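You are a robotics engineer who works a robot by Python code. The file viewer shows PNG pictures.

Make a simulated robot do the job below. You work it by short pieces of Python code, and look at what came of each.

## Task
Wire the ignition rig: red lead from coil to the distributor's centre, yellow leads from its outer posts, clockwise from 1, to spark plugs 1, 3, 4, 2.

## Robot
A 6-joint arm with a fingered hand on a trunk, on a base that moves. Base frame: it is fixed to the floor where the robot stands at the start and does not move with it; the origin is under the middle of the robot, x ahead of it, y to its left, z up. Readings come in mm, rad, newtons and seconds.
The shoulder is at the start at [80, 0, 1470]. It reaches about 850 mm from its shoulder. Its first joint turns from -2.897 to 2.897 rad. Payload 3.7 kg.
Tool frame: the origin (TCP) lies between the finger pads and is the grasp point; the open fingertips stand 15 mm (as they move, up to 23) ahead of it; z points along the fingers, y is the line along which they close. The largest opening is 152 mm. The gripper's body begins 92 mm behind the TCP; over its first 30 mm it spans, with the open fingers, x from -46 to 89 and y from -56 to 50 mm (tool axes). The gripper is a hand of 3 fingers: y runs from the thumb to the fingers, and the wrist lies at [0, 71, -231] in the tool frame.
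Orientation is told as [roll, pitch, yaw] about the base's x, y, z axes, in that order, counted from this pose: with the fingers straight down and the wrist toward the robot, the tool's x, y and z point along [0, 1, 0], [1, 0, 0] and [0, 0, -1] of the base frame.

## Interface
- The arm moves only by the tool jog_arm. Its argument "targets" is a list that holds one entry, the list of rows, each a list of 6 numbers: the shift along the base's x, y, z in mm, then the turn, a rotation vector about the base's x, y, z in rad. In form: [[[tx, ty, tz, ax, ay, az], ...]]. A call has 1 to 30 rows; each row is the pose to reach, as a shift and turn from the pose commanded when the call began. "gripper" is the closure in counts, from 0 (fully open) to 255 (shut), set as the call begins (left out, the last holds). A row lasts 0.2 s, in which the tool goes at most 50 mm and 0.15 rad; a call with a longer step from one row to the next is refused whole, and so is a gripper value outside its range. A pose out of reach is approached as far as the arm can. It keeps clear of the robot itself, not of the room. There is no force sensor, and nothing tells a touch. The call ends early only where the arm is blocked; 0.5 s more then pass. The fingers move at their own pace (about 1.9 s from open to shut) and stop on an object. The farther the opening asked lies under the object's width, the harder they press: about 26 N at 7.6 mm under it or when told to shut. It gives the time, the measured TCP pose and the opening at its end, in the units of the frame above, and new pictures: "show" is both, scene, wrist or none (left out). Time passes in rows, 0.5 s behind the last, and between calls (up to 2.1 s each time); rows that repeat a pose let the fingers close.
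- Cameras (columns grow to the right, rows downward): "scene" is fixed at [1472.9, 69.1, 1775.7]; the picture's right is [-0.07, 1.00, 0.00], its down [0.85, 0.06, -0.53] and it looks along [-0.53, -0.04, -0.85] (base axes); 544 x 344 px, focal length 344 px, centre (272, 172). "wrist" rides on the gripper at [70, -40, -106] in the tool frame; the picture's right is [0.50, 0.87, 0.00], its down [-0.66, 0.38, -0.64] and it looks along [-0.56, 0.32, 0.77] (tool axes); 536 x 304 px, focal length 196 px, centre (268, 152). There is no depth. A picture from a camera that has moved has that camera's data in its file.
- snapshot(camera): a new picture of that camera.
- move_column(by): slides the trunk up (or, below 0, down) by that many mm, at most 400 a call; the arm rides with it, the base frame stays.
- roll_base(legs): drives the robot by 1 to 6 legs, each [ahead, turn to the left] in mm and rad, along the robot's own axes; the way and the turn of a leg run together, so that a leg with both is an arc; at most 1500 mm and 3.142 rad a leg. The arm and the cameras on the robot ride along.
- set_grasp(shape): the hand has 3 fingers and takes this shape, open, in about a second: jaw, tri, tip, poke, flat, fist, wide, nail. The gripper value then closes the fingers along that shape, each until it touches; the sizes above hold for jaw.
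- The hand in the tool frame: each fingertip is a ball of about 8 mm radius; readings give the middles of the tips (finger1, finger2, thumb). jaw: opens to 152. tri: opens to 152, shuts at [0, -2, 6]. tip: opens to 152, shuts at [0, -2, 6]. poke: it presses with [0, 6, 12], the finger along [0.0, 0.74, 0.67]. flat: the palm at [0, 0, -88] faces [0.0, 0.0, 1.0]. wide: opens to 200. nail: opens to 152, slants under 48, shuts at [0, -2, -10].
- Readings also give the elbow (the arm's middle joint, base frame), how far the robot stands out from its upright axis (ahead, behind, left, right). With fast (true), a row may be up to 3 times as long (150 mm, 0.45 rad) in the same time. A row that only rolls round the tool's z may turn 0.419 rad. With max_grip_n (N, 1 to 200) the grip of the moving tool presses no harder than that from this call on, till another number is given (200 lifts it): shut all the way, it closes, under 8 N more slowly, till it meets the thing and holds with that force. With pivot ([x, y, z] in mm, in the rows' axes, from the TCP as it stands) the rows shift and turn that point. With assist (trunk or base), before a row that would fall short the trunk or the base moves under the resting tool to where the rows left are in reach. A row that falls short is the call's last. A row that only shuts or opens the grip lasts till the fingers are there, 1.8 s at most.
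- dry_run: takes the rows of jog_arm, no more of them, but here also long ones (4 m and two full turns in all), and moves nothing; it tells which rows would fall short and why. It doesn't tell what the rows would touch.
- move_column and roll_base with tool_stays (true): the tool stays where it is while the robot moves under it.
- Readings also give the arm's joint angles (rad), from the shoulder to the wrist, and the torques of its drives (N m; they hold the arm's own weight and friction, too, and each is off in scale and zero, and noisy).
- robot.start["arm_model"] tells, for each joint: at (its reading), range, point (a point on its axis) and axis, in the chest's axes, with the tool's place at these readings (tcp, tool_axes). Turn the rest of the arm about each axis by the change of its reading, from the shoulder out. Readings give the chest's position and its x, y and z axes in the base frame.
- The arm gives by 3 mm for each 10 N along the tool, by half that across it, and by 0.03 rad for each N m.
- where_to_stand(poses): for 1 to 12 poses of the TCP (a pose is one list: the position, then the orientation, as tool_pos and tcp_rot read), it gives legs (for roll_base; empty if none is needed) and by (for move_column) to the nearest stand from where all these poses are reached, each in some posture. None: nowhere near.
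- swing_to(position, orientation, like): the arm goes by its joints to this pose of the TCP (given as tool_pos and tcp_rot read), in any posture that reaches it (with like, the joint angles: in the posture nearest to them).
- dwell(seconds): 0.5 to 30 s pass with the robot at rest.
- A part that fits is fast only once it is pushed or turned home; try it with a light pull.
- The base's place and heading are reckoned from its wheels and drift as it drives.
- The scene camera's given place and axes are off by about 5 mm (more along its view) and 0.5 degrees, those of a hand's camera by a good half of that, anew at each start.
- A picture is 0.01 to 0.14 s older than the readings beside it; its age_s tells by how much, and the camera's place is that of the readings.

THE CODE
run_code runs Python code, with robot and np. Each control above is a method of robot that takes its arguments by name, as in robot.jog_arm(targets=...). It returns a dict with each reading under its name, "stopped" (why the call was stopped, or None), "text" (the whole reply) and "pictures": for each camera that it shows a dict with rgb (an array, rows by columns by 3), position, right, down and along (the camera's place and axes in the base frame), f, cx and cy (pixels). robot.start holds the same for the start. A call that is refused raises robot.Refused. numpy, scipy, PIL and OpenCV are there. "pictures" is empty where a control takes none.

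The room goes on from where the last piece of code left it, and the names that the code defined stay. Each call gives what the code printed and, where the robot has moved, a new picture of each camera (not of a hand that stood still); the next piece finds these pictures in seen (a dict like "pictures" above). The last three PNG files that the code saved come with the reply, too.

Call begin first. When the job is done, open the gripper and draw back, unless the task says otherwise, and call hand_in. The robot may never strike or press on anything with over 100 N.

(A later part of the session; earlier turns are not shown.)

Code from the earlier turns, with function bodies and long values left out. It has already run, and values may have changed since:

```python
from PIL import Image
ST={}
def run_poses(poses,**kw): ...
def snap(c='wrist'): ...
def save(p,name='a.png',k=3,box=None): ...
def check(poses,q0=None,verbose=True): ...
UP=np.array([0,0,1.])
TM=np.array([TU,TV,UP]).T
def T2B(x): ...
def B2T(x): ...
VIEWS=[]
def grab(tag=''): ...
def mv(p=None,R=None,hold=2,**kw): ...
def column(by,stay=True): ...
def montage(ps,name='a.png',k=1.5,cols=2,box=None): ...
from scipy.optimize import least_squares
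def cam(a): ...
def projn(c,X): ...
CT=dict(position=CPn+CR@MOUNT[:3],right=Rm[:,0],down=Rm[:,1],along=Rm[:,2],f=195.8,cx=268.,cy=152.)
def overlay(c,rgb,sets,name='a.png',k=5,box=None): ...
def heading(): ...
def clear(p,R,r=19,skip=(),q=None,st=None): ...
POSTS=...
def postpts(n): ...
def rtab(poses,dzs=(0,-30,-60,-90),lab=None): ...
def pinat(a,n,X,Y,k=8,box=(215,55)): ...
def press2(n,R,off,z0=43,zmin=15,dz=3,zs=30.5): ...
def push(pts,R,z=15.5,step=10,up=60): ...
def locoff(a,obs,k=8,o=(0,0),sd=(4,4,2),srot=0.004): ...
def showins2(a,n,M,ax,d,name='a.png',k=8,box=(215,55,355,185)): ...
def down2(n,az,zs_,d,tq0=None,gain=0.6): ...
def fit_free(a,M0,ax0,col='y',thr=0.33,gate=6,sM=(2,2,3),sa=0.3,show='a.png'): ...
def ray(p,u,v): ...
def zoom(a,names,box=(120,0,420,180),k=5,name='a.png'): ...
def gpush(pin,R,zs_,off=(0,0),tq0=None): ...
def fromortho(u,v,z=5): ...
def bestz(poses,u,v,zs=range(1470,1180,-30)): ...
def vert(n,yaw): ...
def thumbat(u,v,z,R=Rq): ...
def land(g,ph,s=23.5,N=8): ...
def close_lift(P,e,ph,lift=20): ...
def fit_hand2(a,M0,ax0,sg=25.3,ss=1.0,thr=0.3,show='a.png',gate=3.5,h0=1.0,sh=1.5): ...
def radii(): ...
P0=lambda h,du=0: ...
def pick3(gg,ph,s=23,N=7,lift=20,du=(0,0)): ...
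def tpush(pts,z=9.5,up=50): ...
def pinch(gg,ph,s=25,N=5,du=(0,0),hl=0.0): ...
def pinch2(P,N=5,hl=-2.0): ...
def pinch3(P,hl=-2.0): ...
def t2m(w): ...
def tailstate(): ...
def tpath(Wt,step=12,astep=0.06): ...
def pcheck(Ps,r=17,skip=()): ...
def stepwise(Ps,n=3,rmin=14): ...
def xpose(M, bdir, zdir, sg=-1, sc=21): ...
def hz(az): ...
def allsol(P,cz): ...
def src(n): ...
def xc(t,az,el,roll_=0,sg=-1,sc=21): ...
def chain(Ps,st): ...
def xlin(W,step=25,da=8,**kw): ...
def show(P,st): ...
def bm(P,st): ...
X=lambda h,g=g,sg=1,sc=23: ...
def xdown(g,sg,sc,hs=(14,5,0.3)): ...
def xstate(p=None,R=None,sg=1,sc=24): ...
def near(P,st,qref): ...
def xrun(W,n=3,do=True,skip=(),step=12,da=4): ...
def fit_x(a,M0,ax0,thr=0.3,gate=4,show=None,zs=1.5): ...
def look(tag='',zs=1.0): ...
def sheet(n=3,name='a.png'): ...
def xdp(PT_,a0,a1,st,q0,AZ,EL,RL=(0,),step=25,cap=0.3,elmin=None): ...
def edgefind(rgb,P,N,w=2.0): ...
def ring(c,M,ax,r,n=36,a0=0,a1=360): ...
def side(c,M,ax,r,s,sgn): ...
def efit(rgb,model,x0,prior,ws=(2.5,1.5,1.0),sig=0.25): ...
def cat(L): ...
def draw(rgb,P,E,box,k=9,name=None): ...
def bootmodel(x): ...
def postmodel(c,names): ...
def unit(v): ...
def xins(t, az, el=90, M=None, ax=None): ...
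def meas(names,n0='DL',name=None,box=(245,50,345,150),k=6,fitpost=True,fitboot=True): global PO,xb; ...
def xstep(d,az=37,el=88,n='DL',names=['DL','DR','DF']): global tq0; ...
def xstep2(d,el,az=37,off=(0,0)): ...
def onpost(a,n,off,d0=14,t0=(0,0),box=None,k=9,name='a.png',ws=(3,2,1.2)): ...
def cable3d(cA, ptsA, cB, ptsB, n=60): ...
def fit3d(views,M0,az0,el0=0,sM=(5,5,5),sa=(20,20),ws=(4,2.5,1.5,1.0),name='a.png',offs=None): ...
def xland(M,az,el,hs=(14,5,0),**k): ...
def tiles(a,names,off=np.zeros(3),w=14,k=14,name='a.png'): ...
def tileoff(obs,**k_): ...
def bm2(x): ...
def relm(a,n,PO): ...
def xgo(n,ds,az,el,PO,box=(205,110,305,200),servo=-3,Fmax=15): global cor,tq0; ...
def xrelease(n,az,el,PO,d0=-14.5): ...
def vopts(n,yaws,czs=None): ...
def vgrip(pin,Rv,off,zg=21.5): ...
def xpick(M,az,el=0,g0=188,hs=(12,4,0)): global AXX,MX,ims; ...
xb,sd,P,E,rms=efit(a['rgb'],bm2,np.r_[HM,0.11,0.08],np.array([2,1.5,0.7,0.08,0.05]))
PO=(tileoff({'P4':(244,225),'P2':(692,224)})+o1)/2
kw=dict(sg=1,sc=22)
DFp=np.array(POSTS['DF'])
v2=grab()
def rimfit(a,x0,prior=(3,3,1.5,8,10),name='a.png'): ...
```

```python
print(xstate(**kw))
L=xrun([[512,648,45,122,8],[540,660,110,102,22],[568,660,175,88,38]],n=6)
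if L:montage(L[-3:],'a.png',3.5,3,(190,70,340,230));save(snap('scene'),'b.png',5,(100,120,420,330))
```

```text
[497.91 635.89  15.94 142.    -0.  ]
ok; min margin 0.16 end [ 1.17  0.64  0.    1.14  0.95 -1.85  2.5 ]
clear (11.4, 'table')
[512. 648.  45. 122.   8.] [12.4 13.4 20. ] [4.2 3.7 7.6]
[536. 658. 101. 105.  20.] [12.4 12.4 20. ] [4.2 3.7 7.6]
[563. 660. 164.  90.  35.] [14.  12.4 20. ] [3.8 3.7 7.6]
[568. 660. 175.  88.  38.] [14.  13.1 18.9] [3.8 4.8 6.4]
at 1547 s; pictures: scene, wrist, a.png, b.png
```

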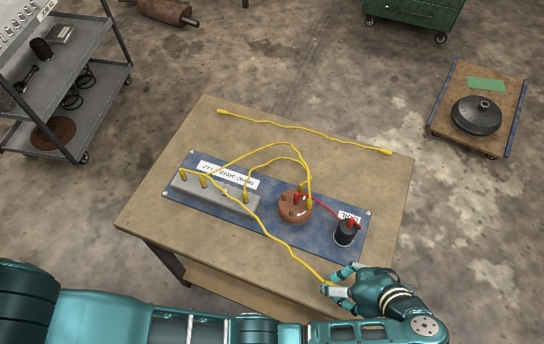

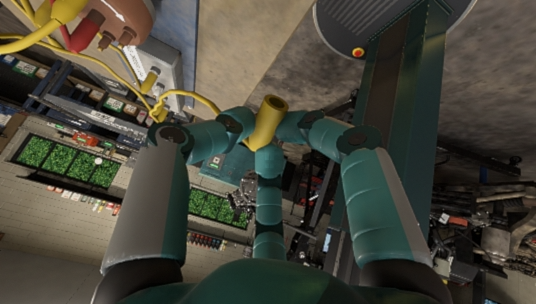

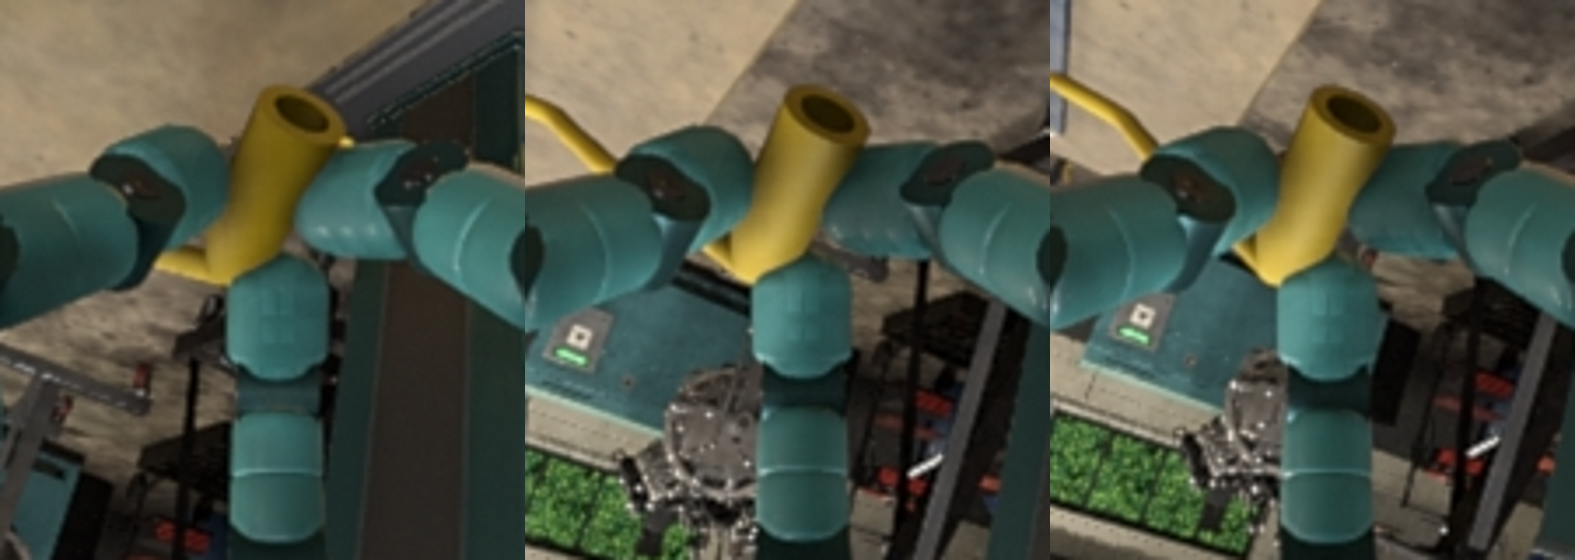

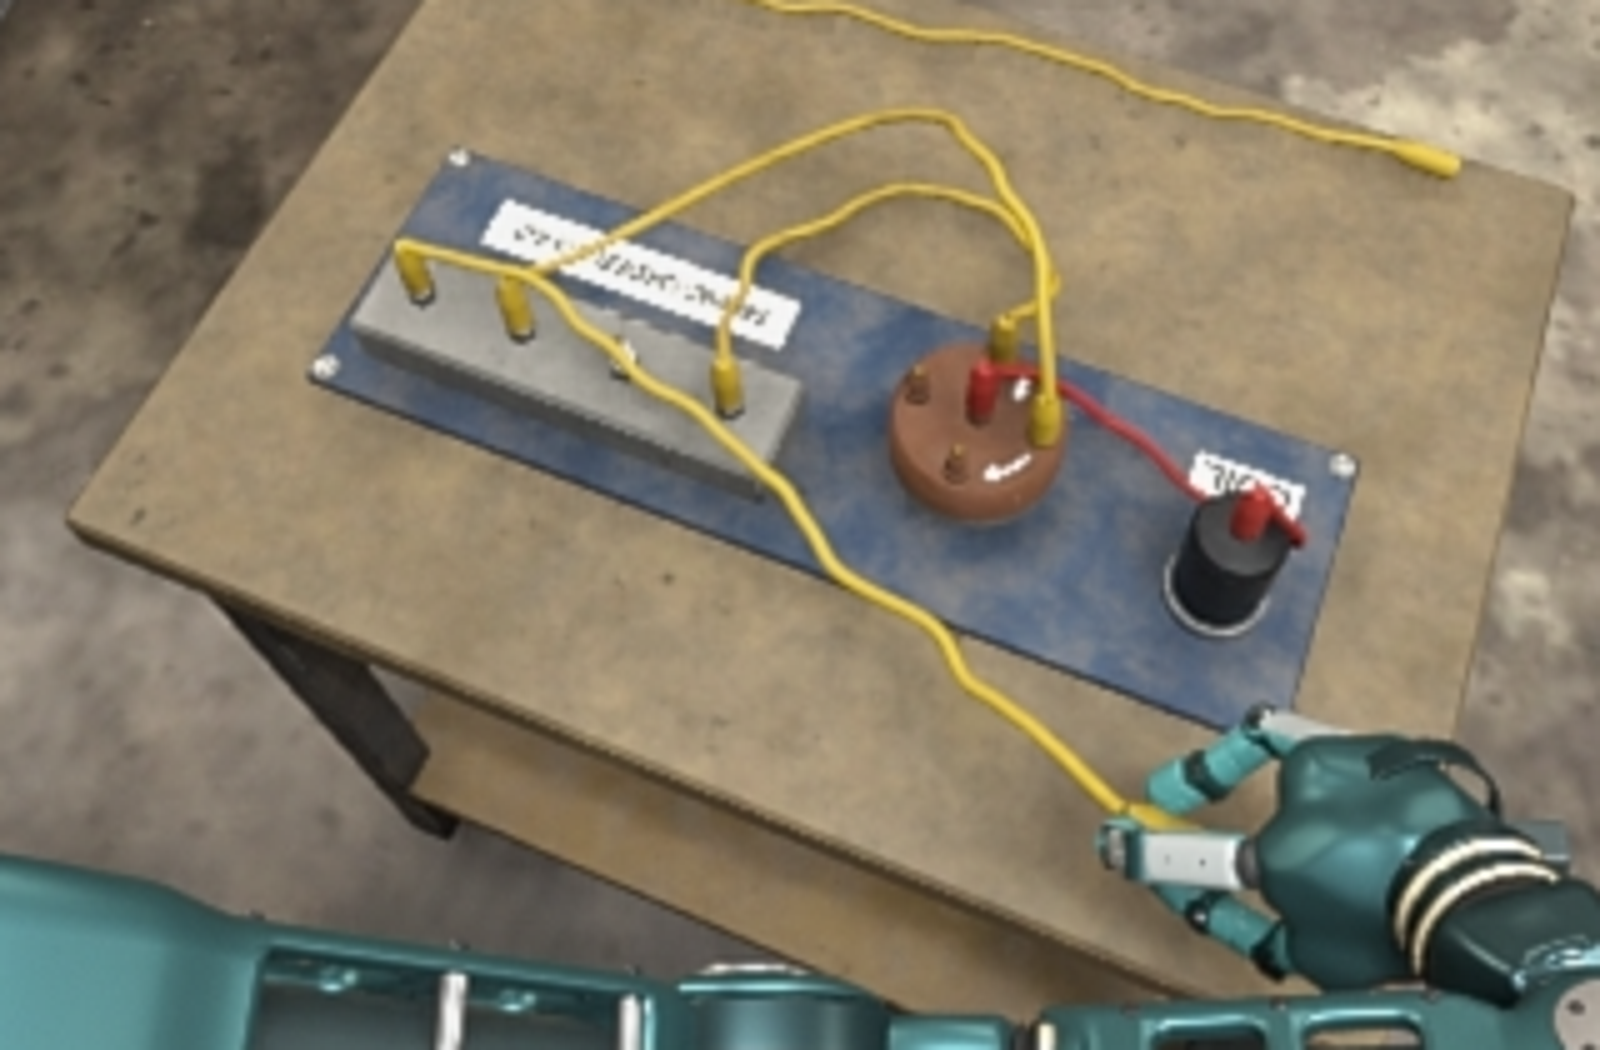

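```python
s0=xstate(**kw);st=(ST['chest'],heading())
W4=xdp([s0[:3],[595,640,205],[590,590,160],[570,530,105],[500,510,120],[430,500,135],DFp+[8,6,26]],(*s0[3:],0),(40,88,0),st,ST['q'],np.arange(40,105,8),np.arange(30,91,10),(-15,0,15))
```

```text
cost 5.8 min margin 0.24
[[581.5, 650.0, 190.0, 80.0, 40.0, 15.0, 0.29], [595.0, 640.0, 205.0, 80.0, 40.0, 15.0, 0.24], [593.33, 623.33, 190.0, 80.0, 40.0, 15.0, 0.26], [591.67, 606.67, 175.0, 80.0, 40.0, 15.0, 0.29], [590.0, 590.0, 160.0, 80.0, 40.0, 15.0, 0.31], [585.0, 575.0, 146.25, 80.0, 50.0, 15.0, 0.32], [580.0, 560.0, 132.5, 80.0, 60.0, 15.0, 0.33], [575.0, 545.0, 118.75, 72.0, 60.0, 0.0, 0.29], [570.0, 530.0, 105.0, 64.0, 70.0, 0.0, 0.3], [546.67, 523.33, 110.0, 56.0, 80.0, 0.0, 0.29], [523.33, 516.67, 115.0, 48.0, 90.0, 0.0, 0.33], [500.0, 510.0, 120.0, 48.0, 90.0, 0.0, 0.31], [476.67, 506.67, 125.0, 48.0, 90.0, 0.0, 0.3], [453.33, 503.33, 130.0, 48.0, 90.0, 0.0, 0.3], [430.0, 500.0, 135.0, 48.0, 90.0, 0.0, 0.3], [414.0, 497.6, 134.0, 40.0, 90.0, 0.0, 0.3], [398.0, 495.2, 133.0, 40.0, 88.0, 0.0, 0.29]]
at 1547 s; pictures: none, as the robot has not moved
```

```python
def xrun6(W,n=6,skip=(),step=12,da=4):
    Ps=xlin(W,step=step,da=da,**kw)[1:];Q=check(Ps)
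    if Q is None:return None
    print('clear',min(clear(*P,18,q=q,skip=skip)[:2] for P,q in zip(Ps,Q)));L=[]
    for i in range(0,len(Ps),n):
        ch=Ps[i:i+n];run_poses(ch+([ch[-1]] if i+n>=len(Ps) else []));L.append(grab());r_=radii();print(xstate(**kw).round(),r_,np.array(ST['r']['fingertips'])[:,2])
        if r_[2]<15 or r_[:2].min()<8.5 or ST['r']['stopped']:print('grip changing');break
    return L
L=xrun6([np.r_[s0,0]]+list(W4[:2]));s1=snap('scene')
L=xrun6(list(W4[1:10]));s2=snap('scene')
montage([s1,s2],'b.png',3.5,2,(140,130,380,330));montage(L[-3:],'a.png',3.5,3,(190,70,340,230))
```

```text
ok; min margin 0.18 end [ 1.34  0.38  0.    1.6   1.16 -1.77  2.73]
clear (157.3, 'CO')
[588. 645. 198.  69.  40.] [14.1 12.9 19. ] [4.  4.4 6.1]
[595. 640. 205.  69.  40.] [14.1 12.9 19. ] [4.  4.4 6.1]
ok; min margin 0.25 end [ 1.27  0.25  0.    1.    1.45 -1.51  2.71]
clear (62.8, 'table')
[590. 590. 160.  69.  40.] [13.4 12.9 19. ] [3.9 4.4 6.1]
[580. 560. 132.  69.  60.] [13.4 12.9 19. ] [3.9 4.4 6.1]
[574. 541. 115.  70.  63.] [13.4 12.9 19. ] [3.9 4.4 6.1]
[552. 525. 109.  58.  78.] [12.3 12.9 20.2] [4.3 4.4 7.6]
[547. 523. 110.  56.  80.] [11.5 12.3 20.2] [2.6 3.4 7.6]
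at 1557 s; pictures: scene, wrist, b.png, a.png
```

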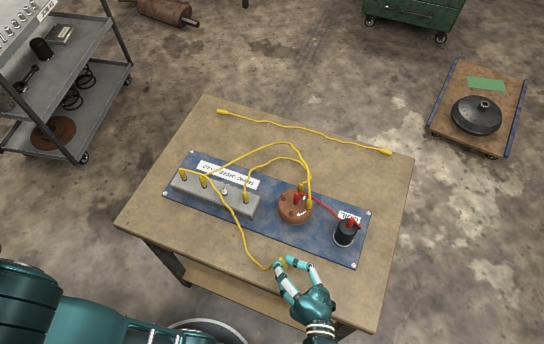

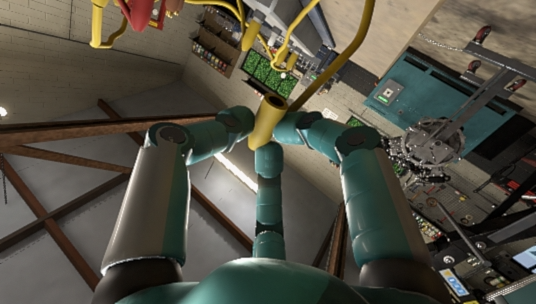

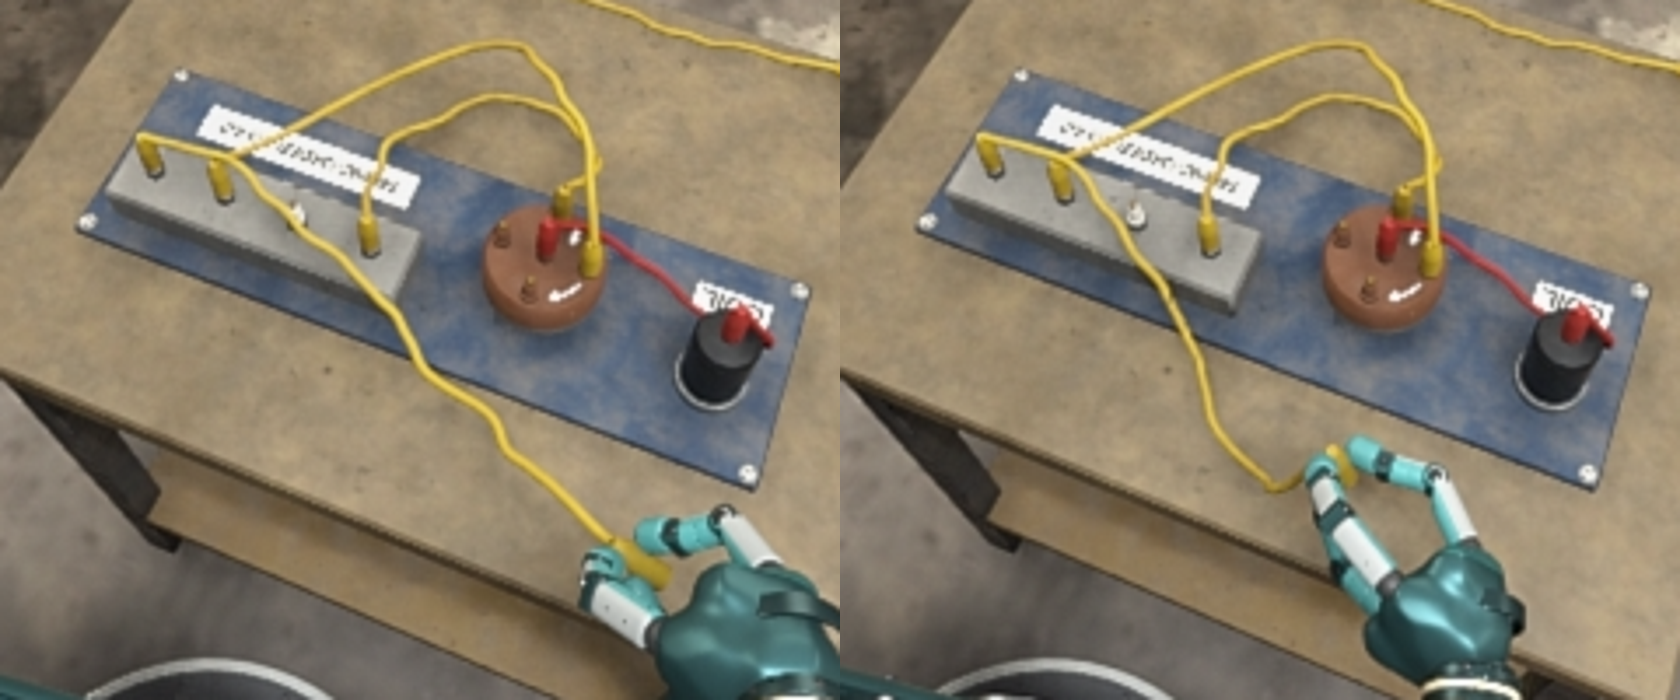

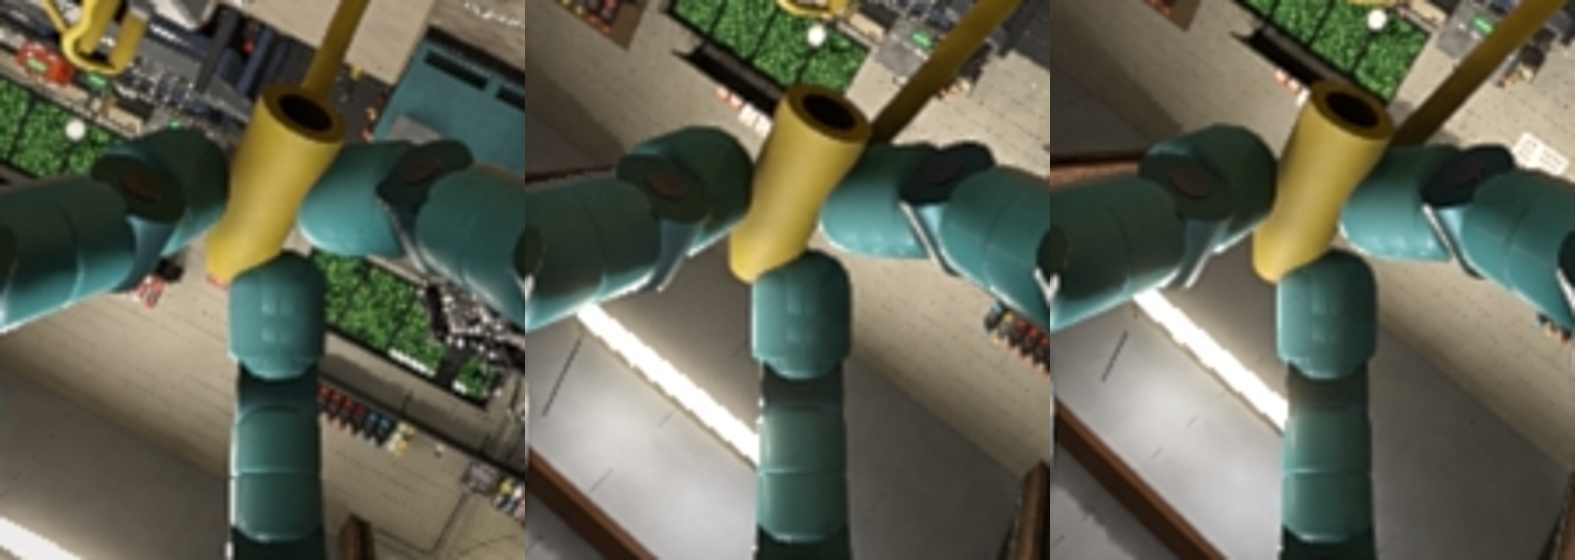

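```python
import inspect
print(np.round(np.array(W4),1))
print(kw, DFp)
```

```text
[[581.5 650.  190.   80.   40.   15. ]
 [595.  640.  205.   80.   40.   15. ]
 [593.3 623.3 190.   80.   40.   15. ]
 [591.7 606.7 175.   80.   40.   15. ]
 [590.  590.  160.   80.   40.   15. ]
 [585.  575.  146.2  80.   50.   15. ]
 [580.  560.  132.5  80.   60.   15. ]
 [575.  545.  118.8  72.   60.    0. ]
 [570.  530.  105.   64.   70.    0. ]
 [546.7 523.3 110.   56.   80.    0. ]
 [523.3 516.7 115.   48.   90.    0. ]
 [500.  510.  120.   48.   90.    0. ]
 [476.7 506.7 125.   48.   90.    0. ]
 [453.3 503.3 130.   48.   90.    0. ]
 [430.  500.  135.   48.   90.    0. ]
 [414.  497.6 134.   40.   90.    0. ]
 [398.  495.2 133.   40.   88.    0. ]]
{'sg': 1, 'sc': 22} [390.  489.2 107. ]
at 1557 s; pictures: none, as the robot has not moved
```

```python
xrun6(list(W4[9:15]))
print(radii(), ST['r']['joint angles'] if 'joint angles' in ST['r'] else ST['r'].keys())
```

```text
ok; min margin 0.29 end [ 0.98  0.28  0.    0.89  1.76 -1.16  2.7 ]
clear (45.2, 'table')
[508. 512. 118.  48.  90.] [11.5 11.6 20.2] [2.6 3.2 7.6]
[461. 504. 128.  48.  90.] [11.5 11.6 20.2] [2.6 3.2 7.6]
[430. 500. 135.  48.  90.] [11.5 11.6 20.2] [2.6 3.2 7.6]
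[11.5 11.6 20.2] [0.983, 0.281, 0.0, 0.885, 1.759, -1.164, 2.698]
at 1562 s; pictures: scene, wrist
```

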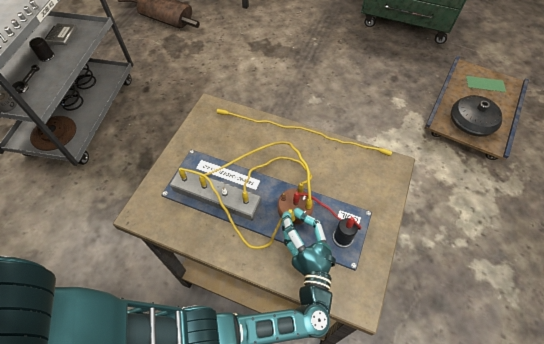

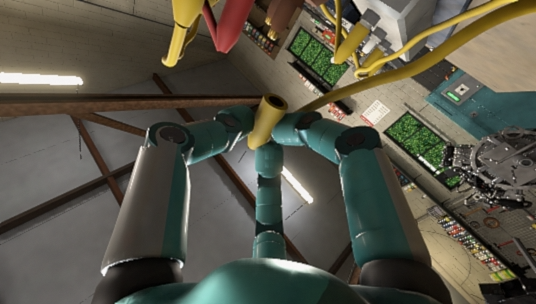

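```python
ims=[];M_,ax_=look('now',0.4);print(M_,ax_)
xrun6(list(W4[14:]))
M_,ax_=look('over',0.4);print(M_,ax_);sheet(2)
a=grab();zoom(a,(200,0,360,160),6,'b.png') if False else None
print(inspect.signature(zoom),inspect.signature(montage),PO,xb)
montage([a],'b.png',6,1,(210,10,370,160))
```

```text
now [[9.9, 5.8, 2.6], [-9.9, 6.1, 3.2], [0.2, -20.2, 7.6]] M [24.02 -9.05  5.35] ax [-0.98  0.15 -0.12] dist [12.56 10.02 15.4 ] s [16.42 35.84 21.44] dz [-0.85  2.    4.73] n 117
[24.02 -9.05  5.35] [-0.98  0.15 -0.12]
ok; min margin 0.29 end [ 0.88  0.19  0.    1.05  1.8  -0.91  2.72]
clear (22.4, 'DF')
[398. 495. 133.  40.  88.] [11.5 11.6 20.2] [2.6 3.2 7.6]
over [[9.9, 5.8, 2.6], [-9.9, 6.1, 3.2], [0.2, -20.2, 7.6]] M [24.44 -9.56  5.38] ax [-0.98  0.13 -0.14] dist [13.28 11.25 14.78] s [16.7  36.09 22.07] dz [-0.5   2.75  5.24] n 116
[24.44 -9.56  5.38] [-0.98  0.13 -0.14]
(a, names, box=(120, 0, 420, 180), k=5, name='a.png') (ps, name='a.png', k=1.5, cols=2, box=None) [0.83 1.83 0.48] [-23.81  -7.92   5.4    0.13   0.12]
at 1563 s; pictures: scene, wrist, a.png, b.png
```

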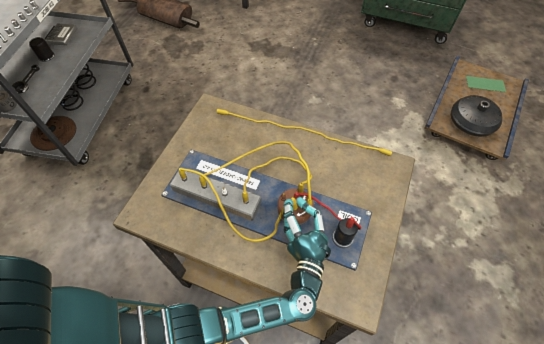

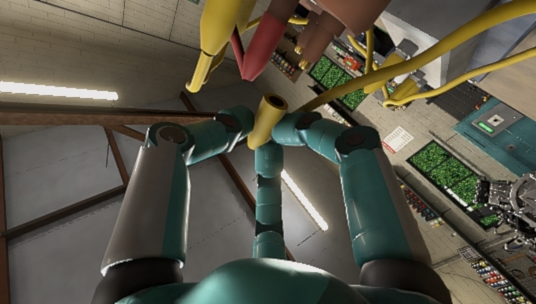

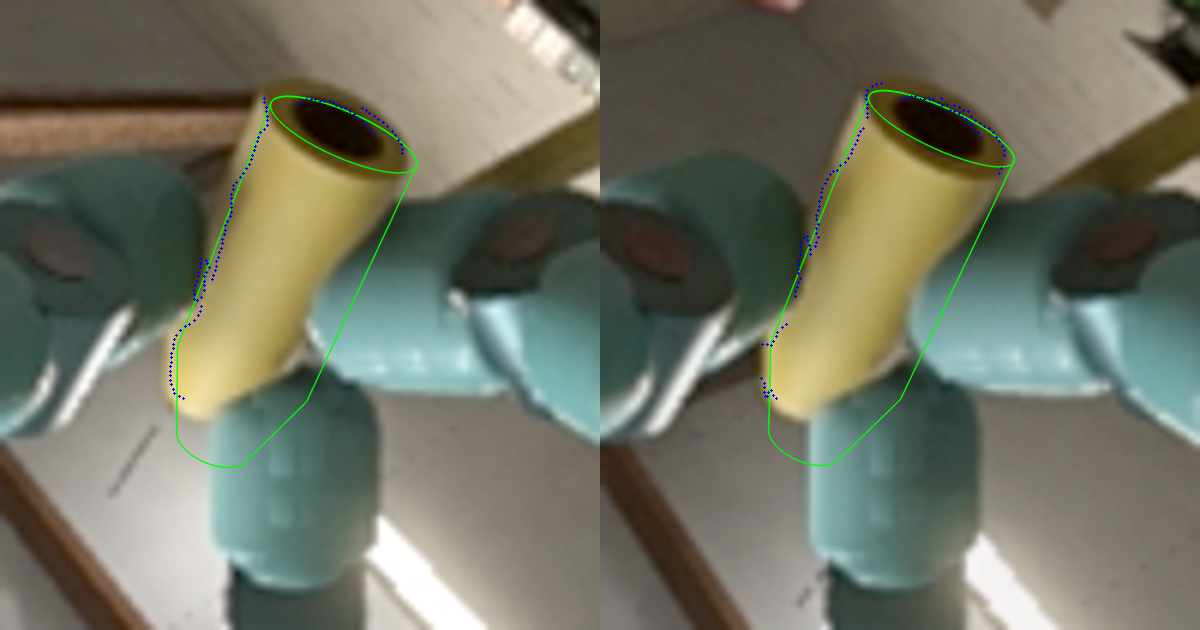

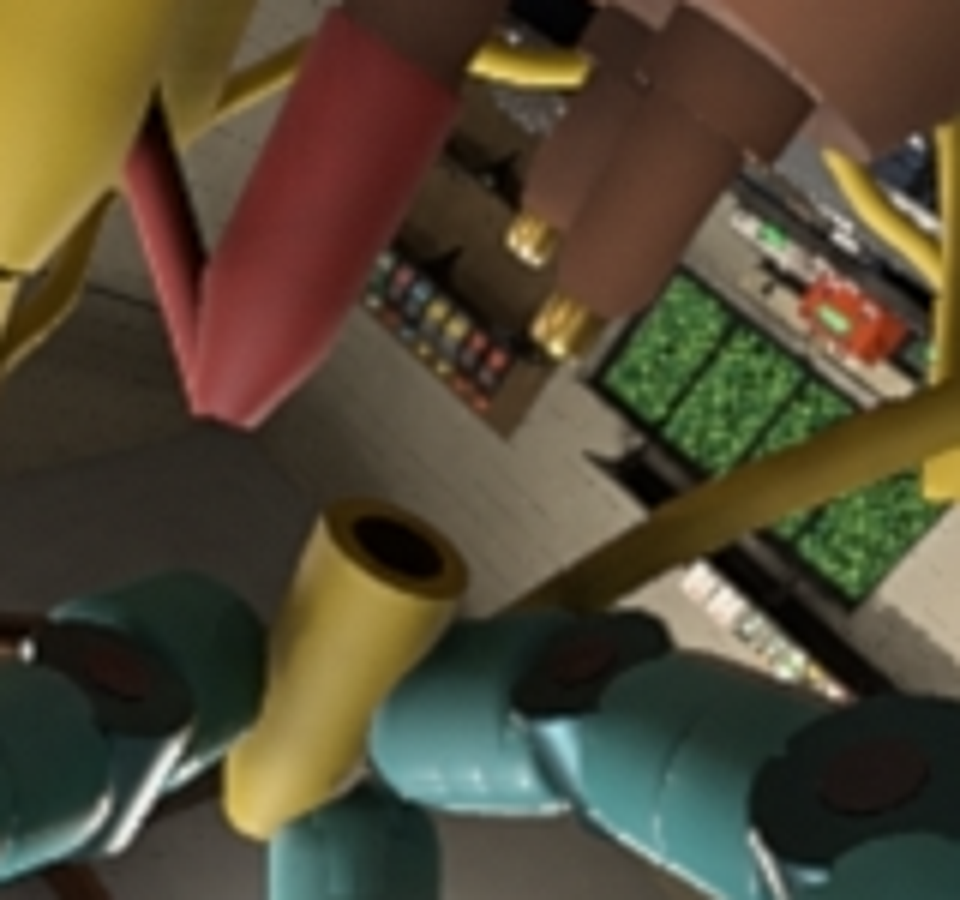

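```python
rim=np.array([(325,512),(355,499),(400,507),(440,530),(467,570),(455,596),(420,597),(380,583),(340,548)])/6+[210,10]-0.5
lft=np.array([(312,545),(290,600),(270,650),(250,710)])/6+[210,10]-0.5
def f(x):
    M=x[:3];ax=unit([-1,x[3],x[4]]);P,_=ring(CT,M,ax,8.15,360,0,360);S,_=side(CT,M,ax,8.15,np.arange(0,30,0.1),-1)
    return np.r_[[np.linalg.norm(P-p,axis=1).min() for p in rim],[np.linalg.norm(S-p,axis=1).min() for p in lft[:3]],(x[1]+8.5)/3]
r=least_squares(f,[25.3,-8.7,5,0.1,0.05],diff_step=1e-2);print(r.x,r.fun.round(2))
xb=r.x.copy();ims=[];PO=np.array([0.5,1.,0.5]);meas(['DF','DR'],'DF',box=(230,20,350,150));meas(['DF','DR'],'DF',box=(230,20,350,150));sheet(2)
```

```text
[21.61 -8.53 12.64  0.14  0.14] [ 0.78  0.1   0.11  0.17  0.43  0.64  0.07  0.06  0.35  0.5   0.09  0.29
 -0.01]
post off [ 0.4  1.  -0.4] boot [22.03 -8.58 11.3   0.11  0.13] mouth-pin [-0.5  3.9 28.4] axis [-0.05 -0.18  0.98]
post off [ 0.3  0.7 -0.6] boot [21.89 -8.48 11.69  0.12  0.13] mouth-pin [-0.7  4.  28.7] axis [-0.05 -0.19  0.98]
at 1563 s; pictures: a.png
```

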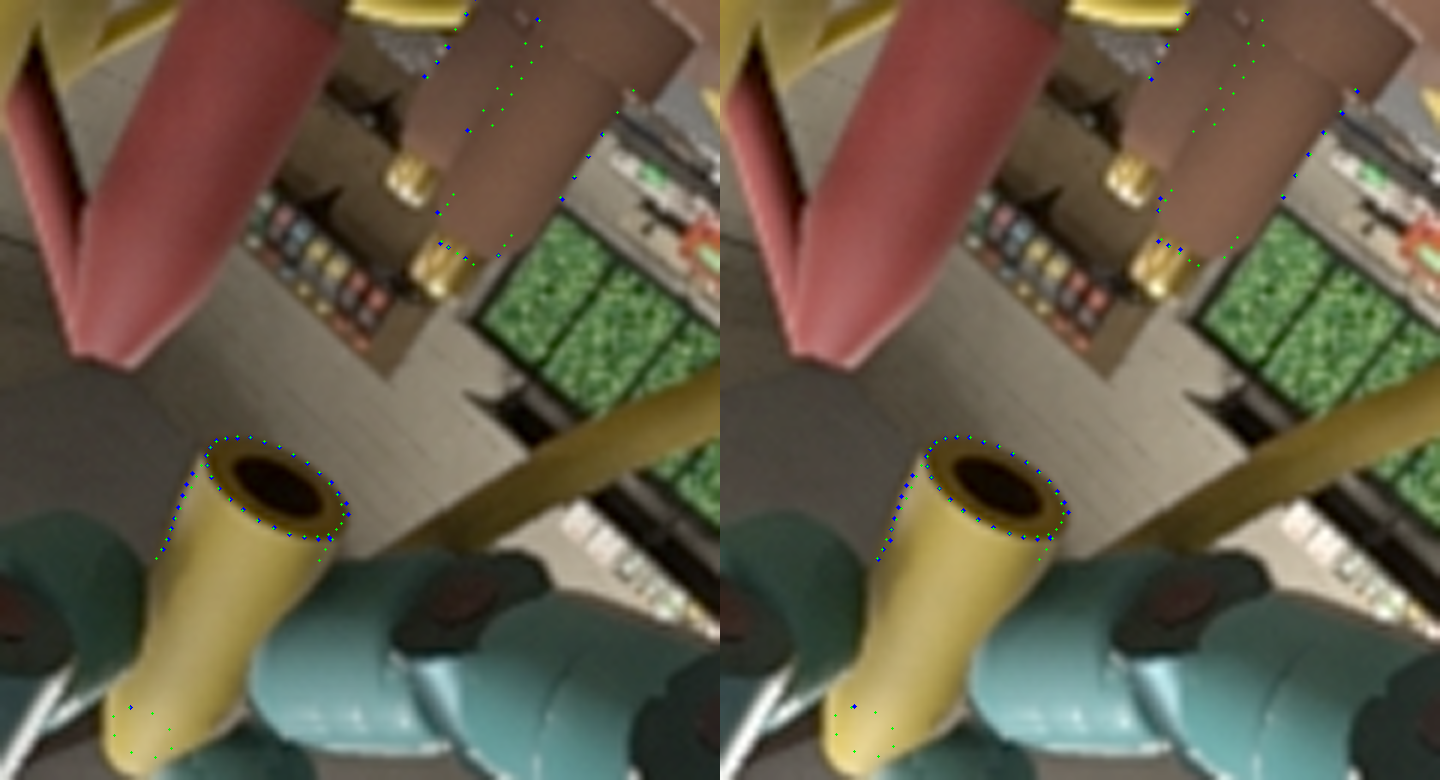

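```python
a0=grab()
HM=np.array([21.9,-8.5,11.7]);HA=unit([-1,0.12,0.13])
for az,el in ((40,88),(40,86),(36,88),(44,88),(48,88)):
    for d in (26,10,0,-14):
        P=xins(DFp+[0,0,d],az,el);q=check([P]);print(az,el,d,clear(*P,18,q=q[0],skip=('DF',)) if q is not None else None)
print(len(VIEWS))
montage(VIEWS[-12:],'b.png',3,4,(230,20,370,150))
```

```text
ok; min margin 0.27 end [ 0.87  0.24  0.    0.88  1.91 -0.96  2.74]
40 88 26 (22.2, 'DC', 24)
ok; min margin 0.38 end [ 0.87  0.29  0.    0.72  1.98 -1.    2.62]
40 88 10 (19.0, 'DL', 26)
ok; min margin 0.48 end [ 0.87  0.34  0.    0.59  2.02 -1.03  2.53]
40 88 0 (17.1, 'plate', 38)
no IK at 0 [1058.98  124.52  936.46]
40 88 -14 None
ok; min margin 0.22 end [ 0.87  0.22  0.    0.95  1.85 -0.93  2.79]
40 86 26 (21.7, 'DC', 24)
ok; min margin 0.33 end [ 0.87  0.26  0.    0.81  1.91 -0.96  2.67]
40 86 10 (18.6, 'DL', 26)
ok; min margin 0.41 end [ 0.87  0.3   0.    0.71  1.96 -0.98  2.6 ]
40 86 0 (18.5, 'DL', 26)
ok; min margin 0.46 end [ 0.87  0.38  0.    0.49  2.04 -1.04  2.45]
40 86 -14 (8.7, 'plate', 38)
ok; min margin 0.27 end [ 0.86  0.17  0.    0.98  1.95 -0.87  2.74]
36 88 26 (23.1, 'DC', 24)
ok; min margin 0.38 end [ 0.86  0.22  0.    0.84  2.02 -0.91  2.63]
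36 88 10 (21.2, 'DC', 24)
ok; min margin 0.45 end [ 0.86  0.25  0.    0.74  2.06 -0.94  2.55]
36 88 0 (19.5, 'cap', 2)
ok; min margin 0.50 end [ 0.86  0.33  0.    0.54  2.13 -1.01  2.42]
36 88 -14 (7.8, 'plate', 38)
ok; min margin 0.29 end [ 0.89  0.31  0.    0.76  1.88 -1.04  2.71]
44 88 26 (21.3, 'DC', 24)
ok; min margin 0.43 end [ 0.89  0.39  0.    0.56  1.95 -1.09  2.57]
44 88 10 (16.6, 'DL', 26)
no IK at 0 [1059.03  125.57  950.46]
44 88 0 None
no IK at 0 [1059.03  125.57  936.46]
44 88 -14 None
ok; min margin 0.34 end [ 0.9   0.41  0.    0.6   1.87 -1.13  2.66]
48 88 26 (19.8, 'DL', 26)
no IK at 0 [1059.    126.61  960.46]
48 88 10 None
no IK at 0 [1059.    126.61  950.46]
48 88 0 None
no IK at 0 [1059.    126.61  936.46]
48 88 -14 None
508
at 1563 s; pictures: b.png
```

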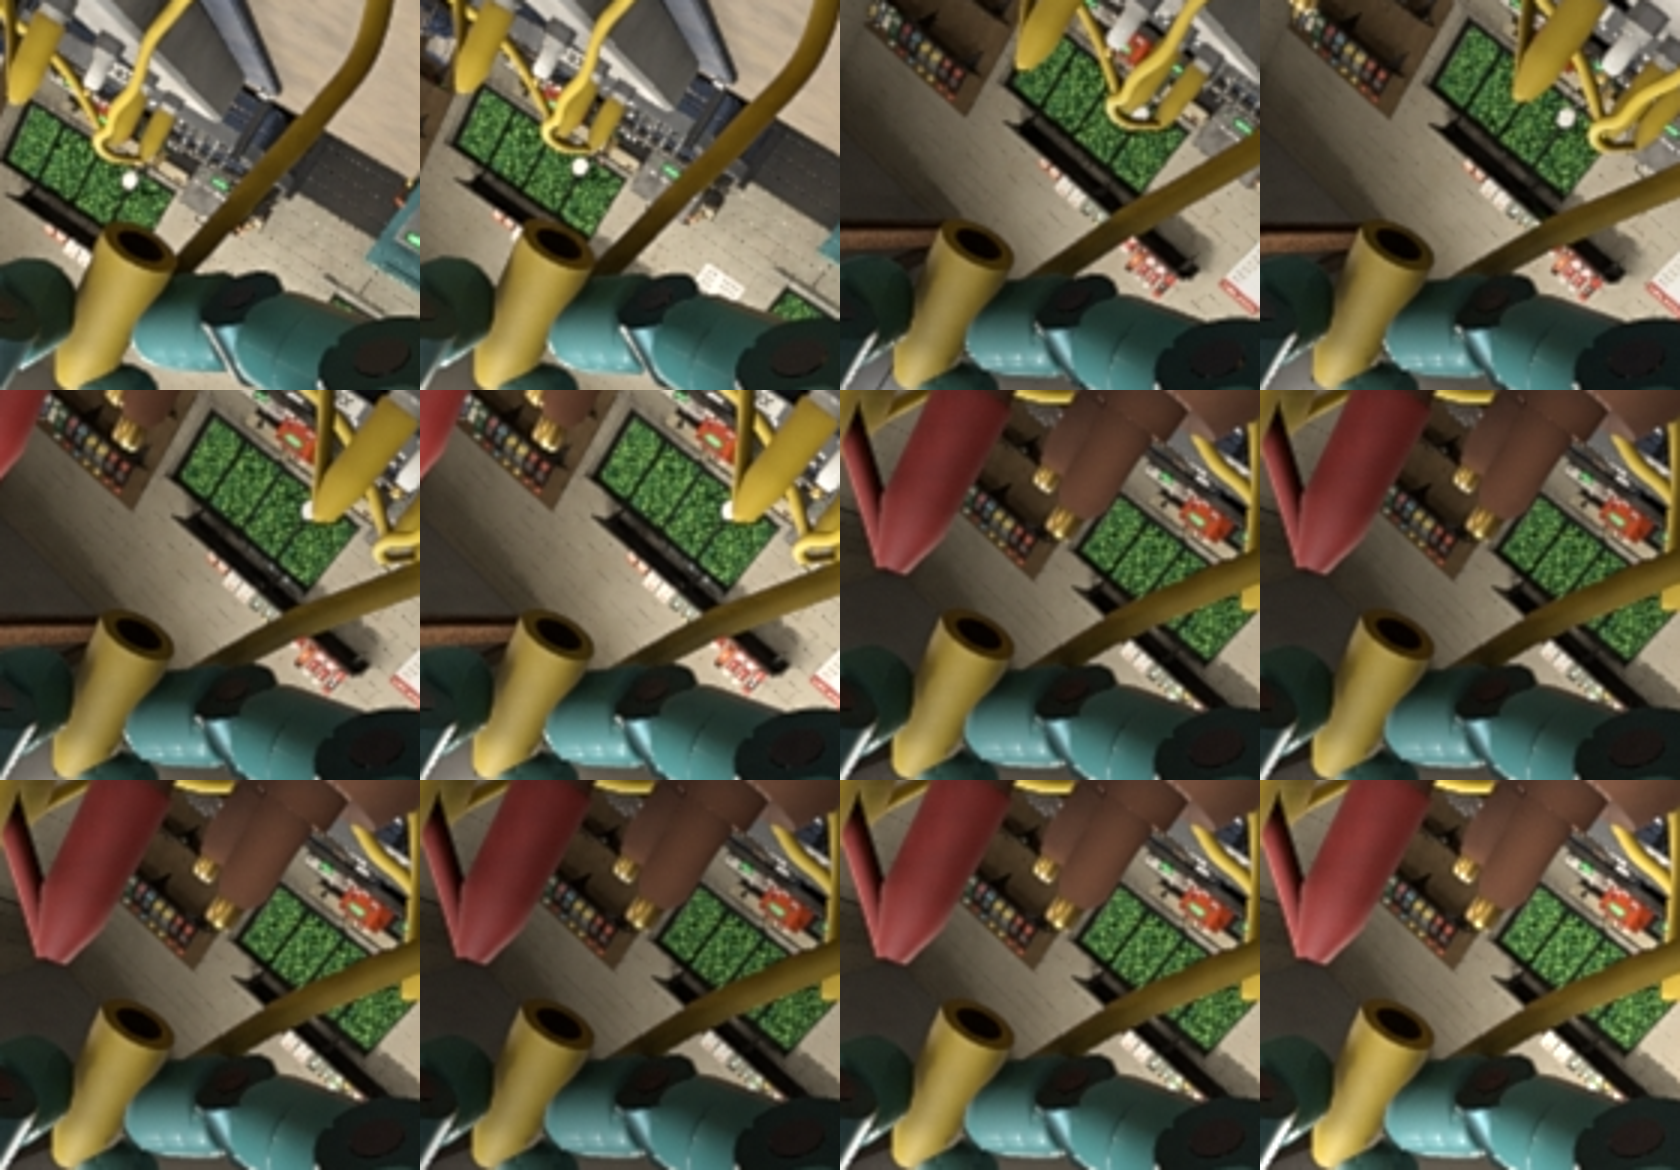

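```python
def ov(a,off,box=(230,0,400,100),k=8):
    c=cam(a);sets=[]
    for n in ('DF','DR','P2'):
        sets+=[(p+TM@off,(0,255,255),True) for p in postpts(n)]
    im=overlay(c,(255*(a['rgb']/255.)**0.7).astype(np.uint8),sets,None,k,box);return im
A1,A2=VIEWS[-8],VIEWS[-1]
for A in (VIEWS[-10],A1,A2):print(B2T(cam(A)['position']).round(1),A.get('age_s'))
Image.fromarray(np.vstack([ov(A1,np.zeros(3)),ov(A2,np.zeros(3))])).save('a.png')
print(ST['p'],ST['cp'],CT)
```

```text
[553.8 619.3  71.8] 0.027
[477.2 608.5  88.2] 0.019
[460.5 596.2  92.5] 0.031
[1059.1  125.9  978.5] [1059.69  125.37  977.07] {'position': array([  68.06,  -41.39, -107.09]), 'right': array([ 0.5 ,  0.86, -0.  ]), 'down': array([-0.66,  0.38, -0.64]), 'along': array([-0.56,  0.32,  0.77]), 'f': 195.8, 'cx': 268.0, 'cy': 152.0}
at 1563 s; pictures: a.png
```

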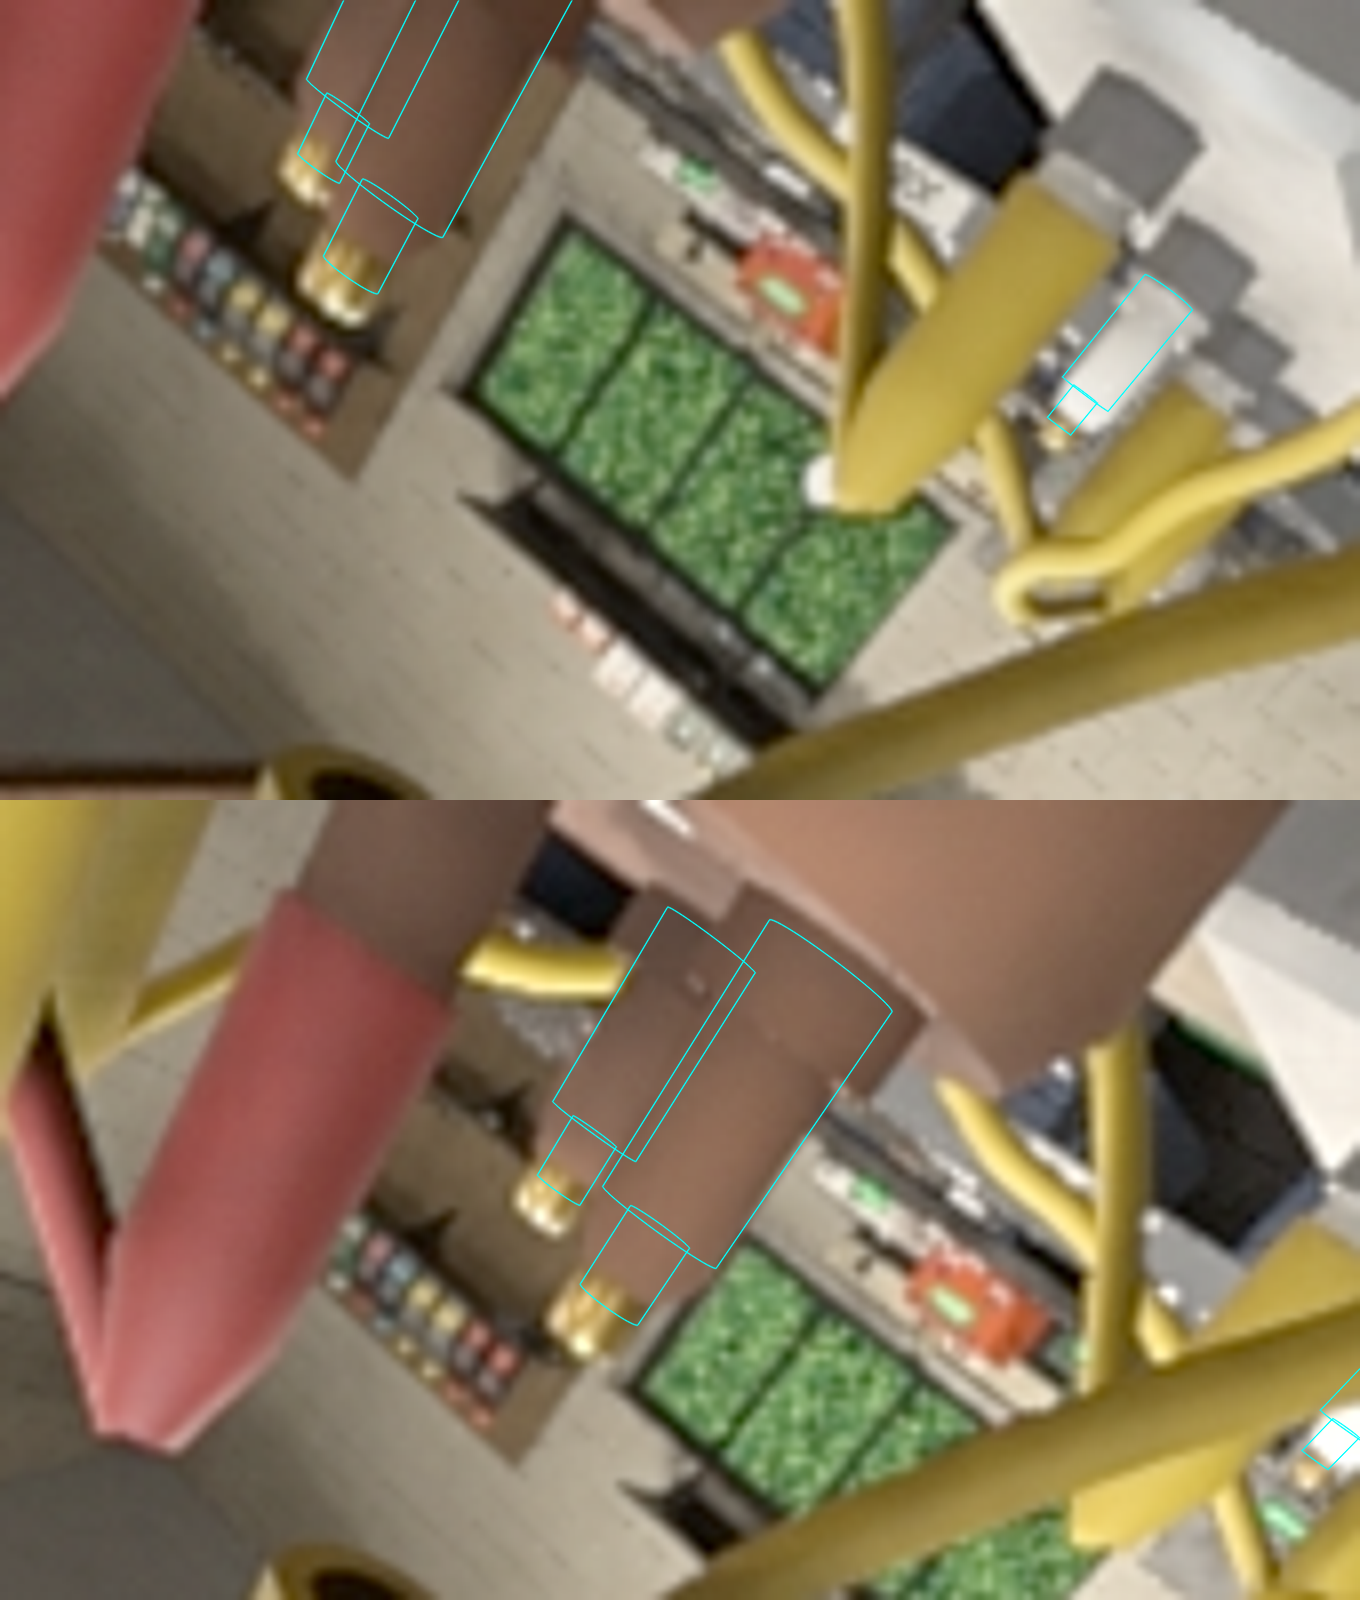

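```python
obs=[(A1,'DF',(326,305)),(A1,'DR',(299,193)),(A1,'P2',(1046,441)),(A2,'DF',(571,1342-800)),(A2,'DR',(534,1221-800)),(A2,'P2',(1300,1482-800))]
def f(x):return np.concatenate([projn(cam(A),T2B(np.array(POSTS[n])+x))[0]-(np.array(p)/8+[230,0]) for A,n,p in obs])
r=least_squares(f,np.zeros(3));print(r.x.round(1),r.fun.round(1),np.sqrt(np.diag(np.linalg.inv(r.jac.T@r.jac)))*0.4)
PO=r.x.copy();ims=[];meas(['DF'],'DF',box=(230,20,350,150));meas(['DF'],'DF',box=(230,20,350,150));sheet(2)
```

```text
[0.5 1.9 3.1] [-0.4  0.6 -0.2  0.3 -0.   0.2  0.6 -0.2  0.  -0.5 -0.  -0.7] [0.52 0.78 0.15]
post off [1.  2.  3.5] boot [22.04 -8.58 11.24  0.11  0.13] mouth-pin [-1.1  3.  24.4] axis [-0.05 -0.18  0.98]
post off [1.2 2.2 3.5] boot [21.99 -8.56 11.42  0.11  0.13] mouth-pin [-1.4  2.6 24.5] axis [-0.05 -0.19  0.98]
at 1563 s; pictures: a.png
```

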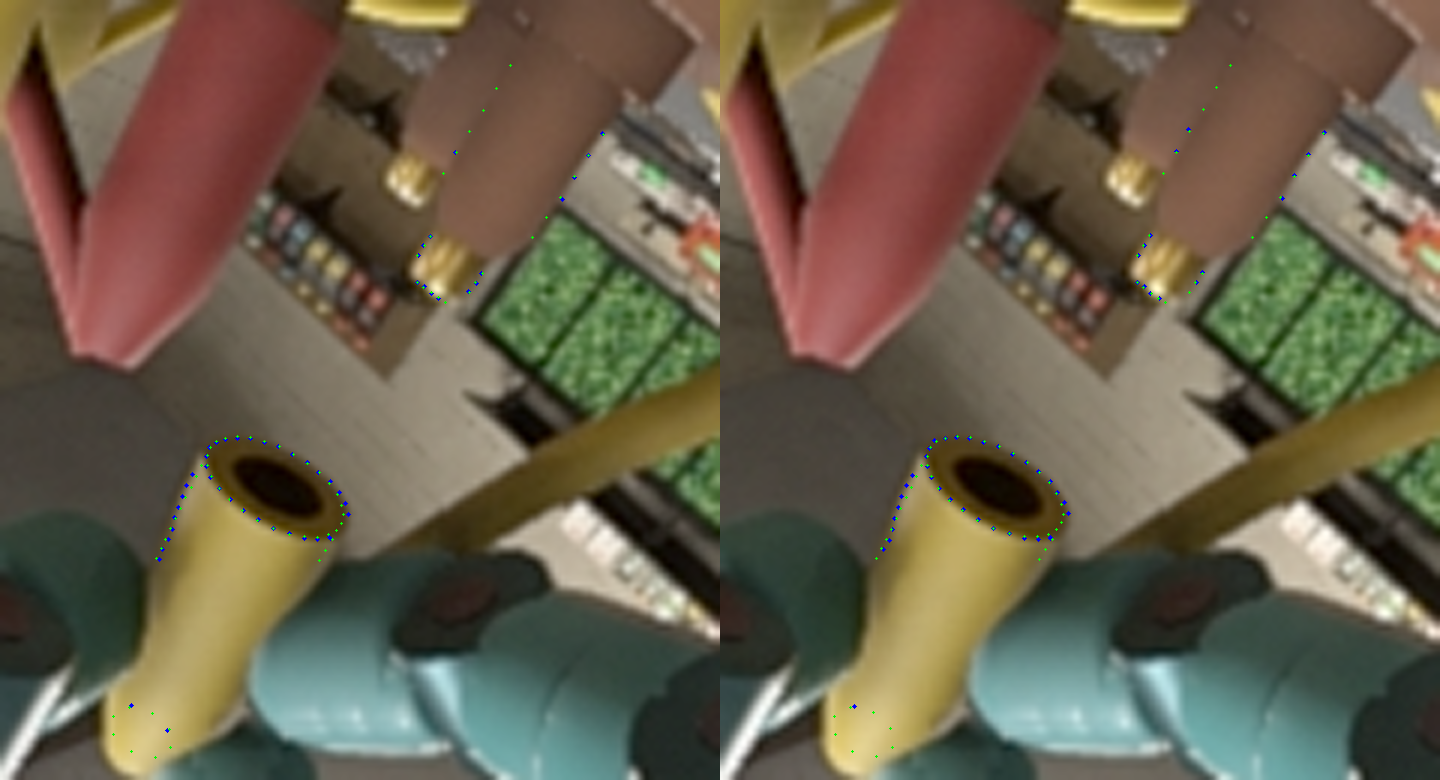

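```python
HM=np.array([22.0,-8.55,11.4]);HA=unit([-1,0.11,0.13]);xb=np.r_[HM,0.11,0.13];PO=np.array([0.9,2.0,3.4])
az,el=36,88
for d in (22,12,0,-14,-19):
    P=xins(DFp+PO+[0,0,d],az,el);q=check([P]);print(d,clear(P[0]-UP*3.4,P[1],18,q=q[0],skip=('DF',)) if q is not None else None)
mv(*xins(DFp+PO+[0,0,20],az,el),hold=2,step=4,astep=0.03);ims=[];meas(['DF'],'DF',box=(230,20,350,150));print(radii())
mv(*xins(DFp+PO+[0,0,9],az,el),hold=2,step=4,astep=0.03);meas(['DF'],'DF',box=(230,20,350,150));print(radii());sheet(2)
```

```text
ok; min margin 0.29 end [ 0.86  0.18  0.    0.96  1.96 -0.88  2.72]
22 (23.4, 'DC', 24)
ok; min margin 0.35 end [ 0.86  0.21  0.    0.88  2.   -0.91  2.65]
12 (22.4, 'DL', 26)
ok; min margin 0.44 end [ 0.86  0.24  0.    0.76  2.05 -0.94  2.56]
0 (19.7, 'cap', 2)
ok; min margin 0.55 end [ 0.86  0.31  0.    0.58  2.12 -1.    2.44]
-14 (8.3, 'plate', 38)
ok; min margin 0.45 end [ 0.86  0.35  0.    0.48  2.15 -1.03  2.38]
-19 (3.5, 'table', 38)
post off [-0.1  0.9  2.8] boot [22.39 -8.5  10.49  0.13  0.13] mouth-pin [ 1.   1.  19.6] axis [-0.02 -0.04  1.  ]
[11.5 11.6 20.2]
post off [0.8 2.6 2.7] boot [22.82 -9.01  9.27  0.08  0.12] mouth-pin [0.5 1.3 7.9] axis [-0.04  0.    1.  ]
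[11.5 11.6 20.2]
at 1566 s; pictures: scene, wrist, a.png
```

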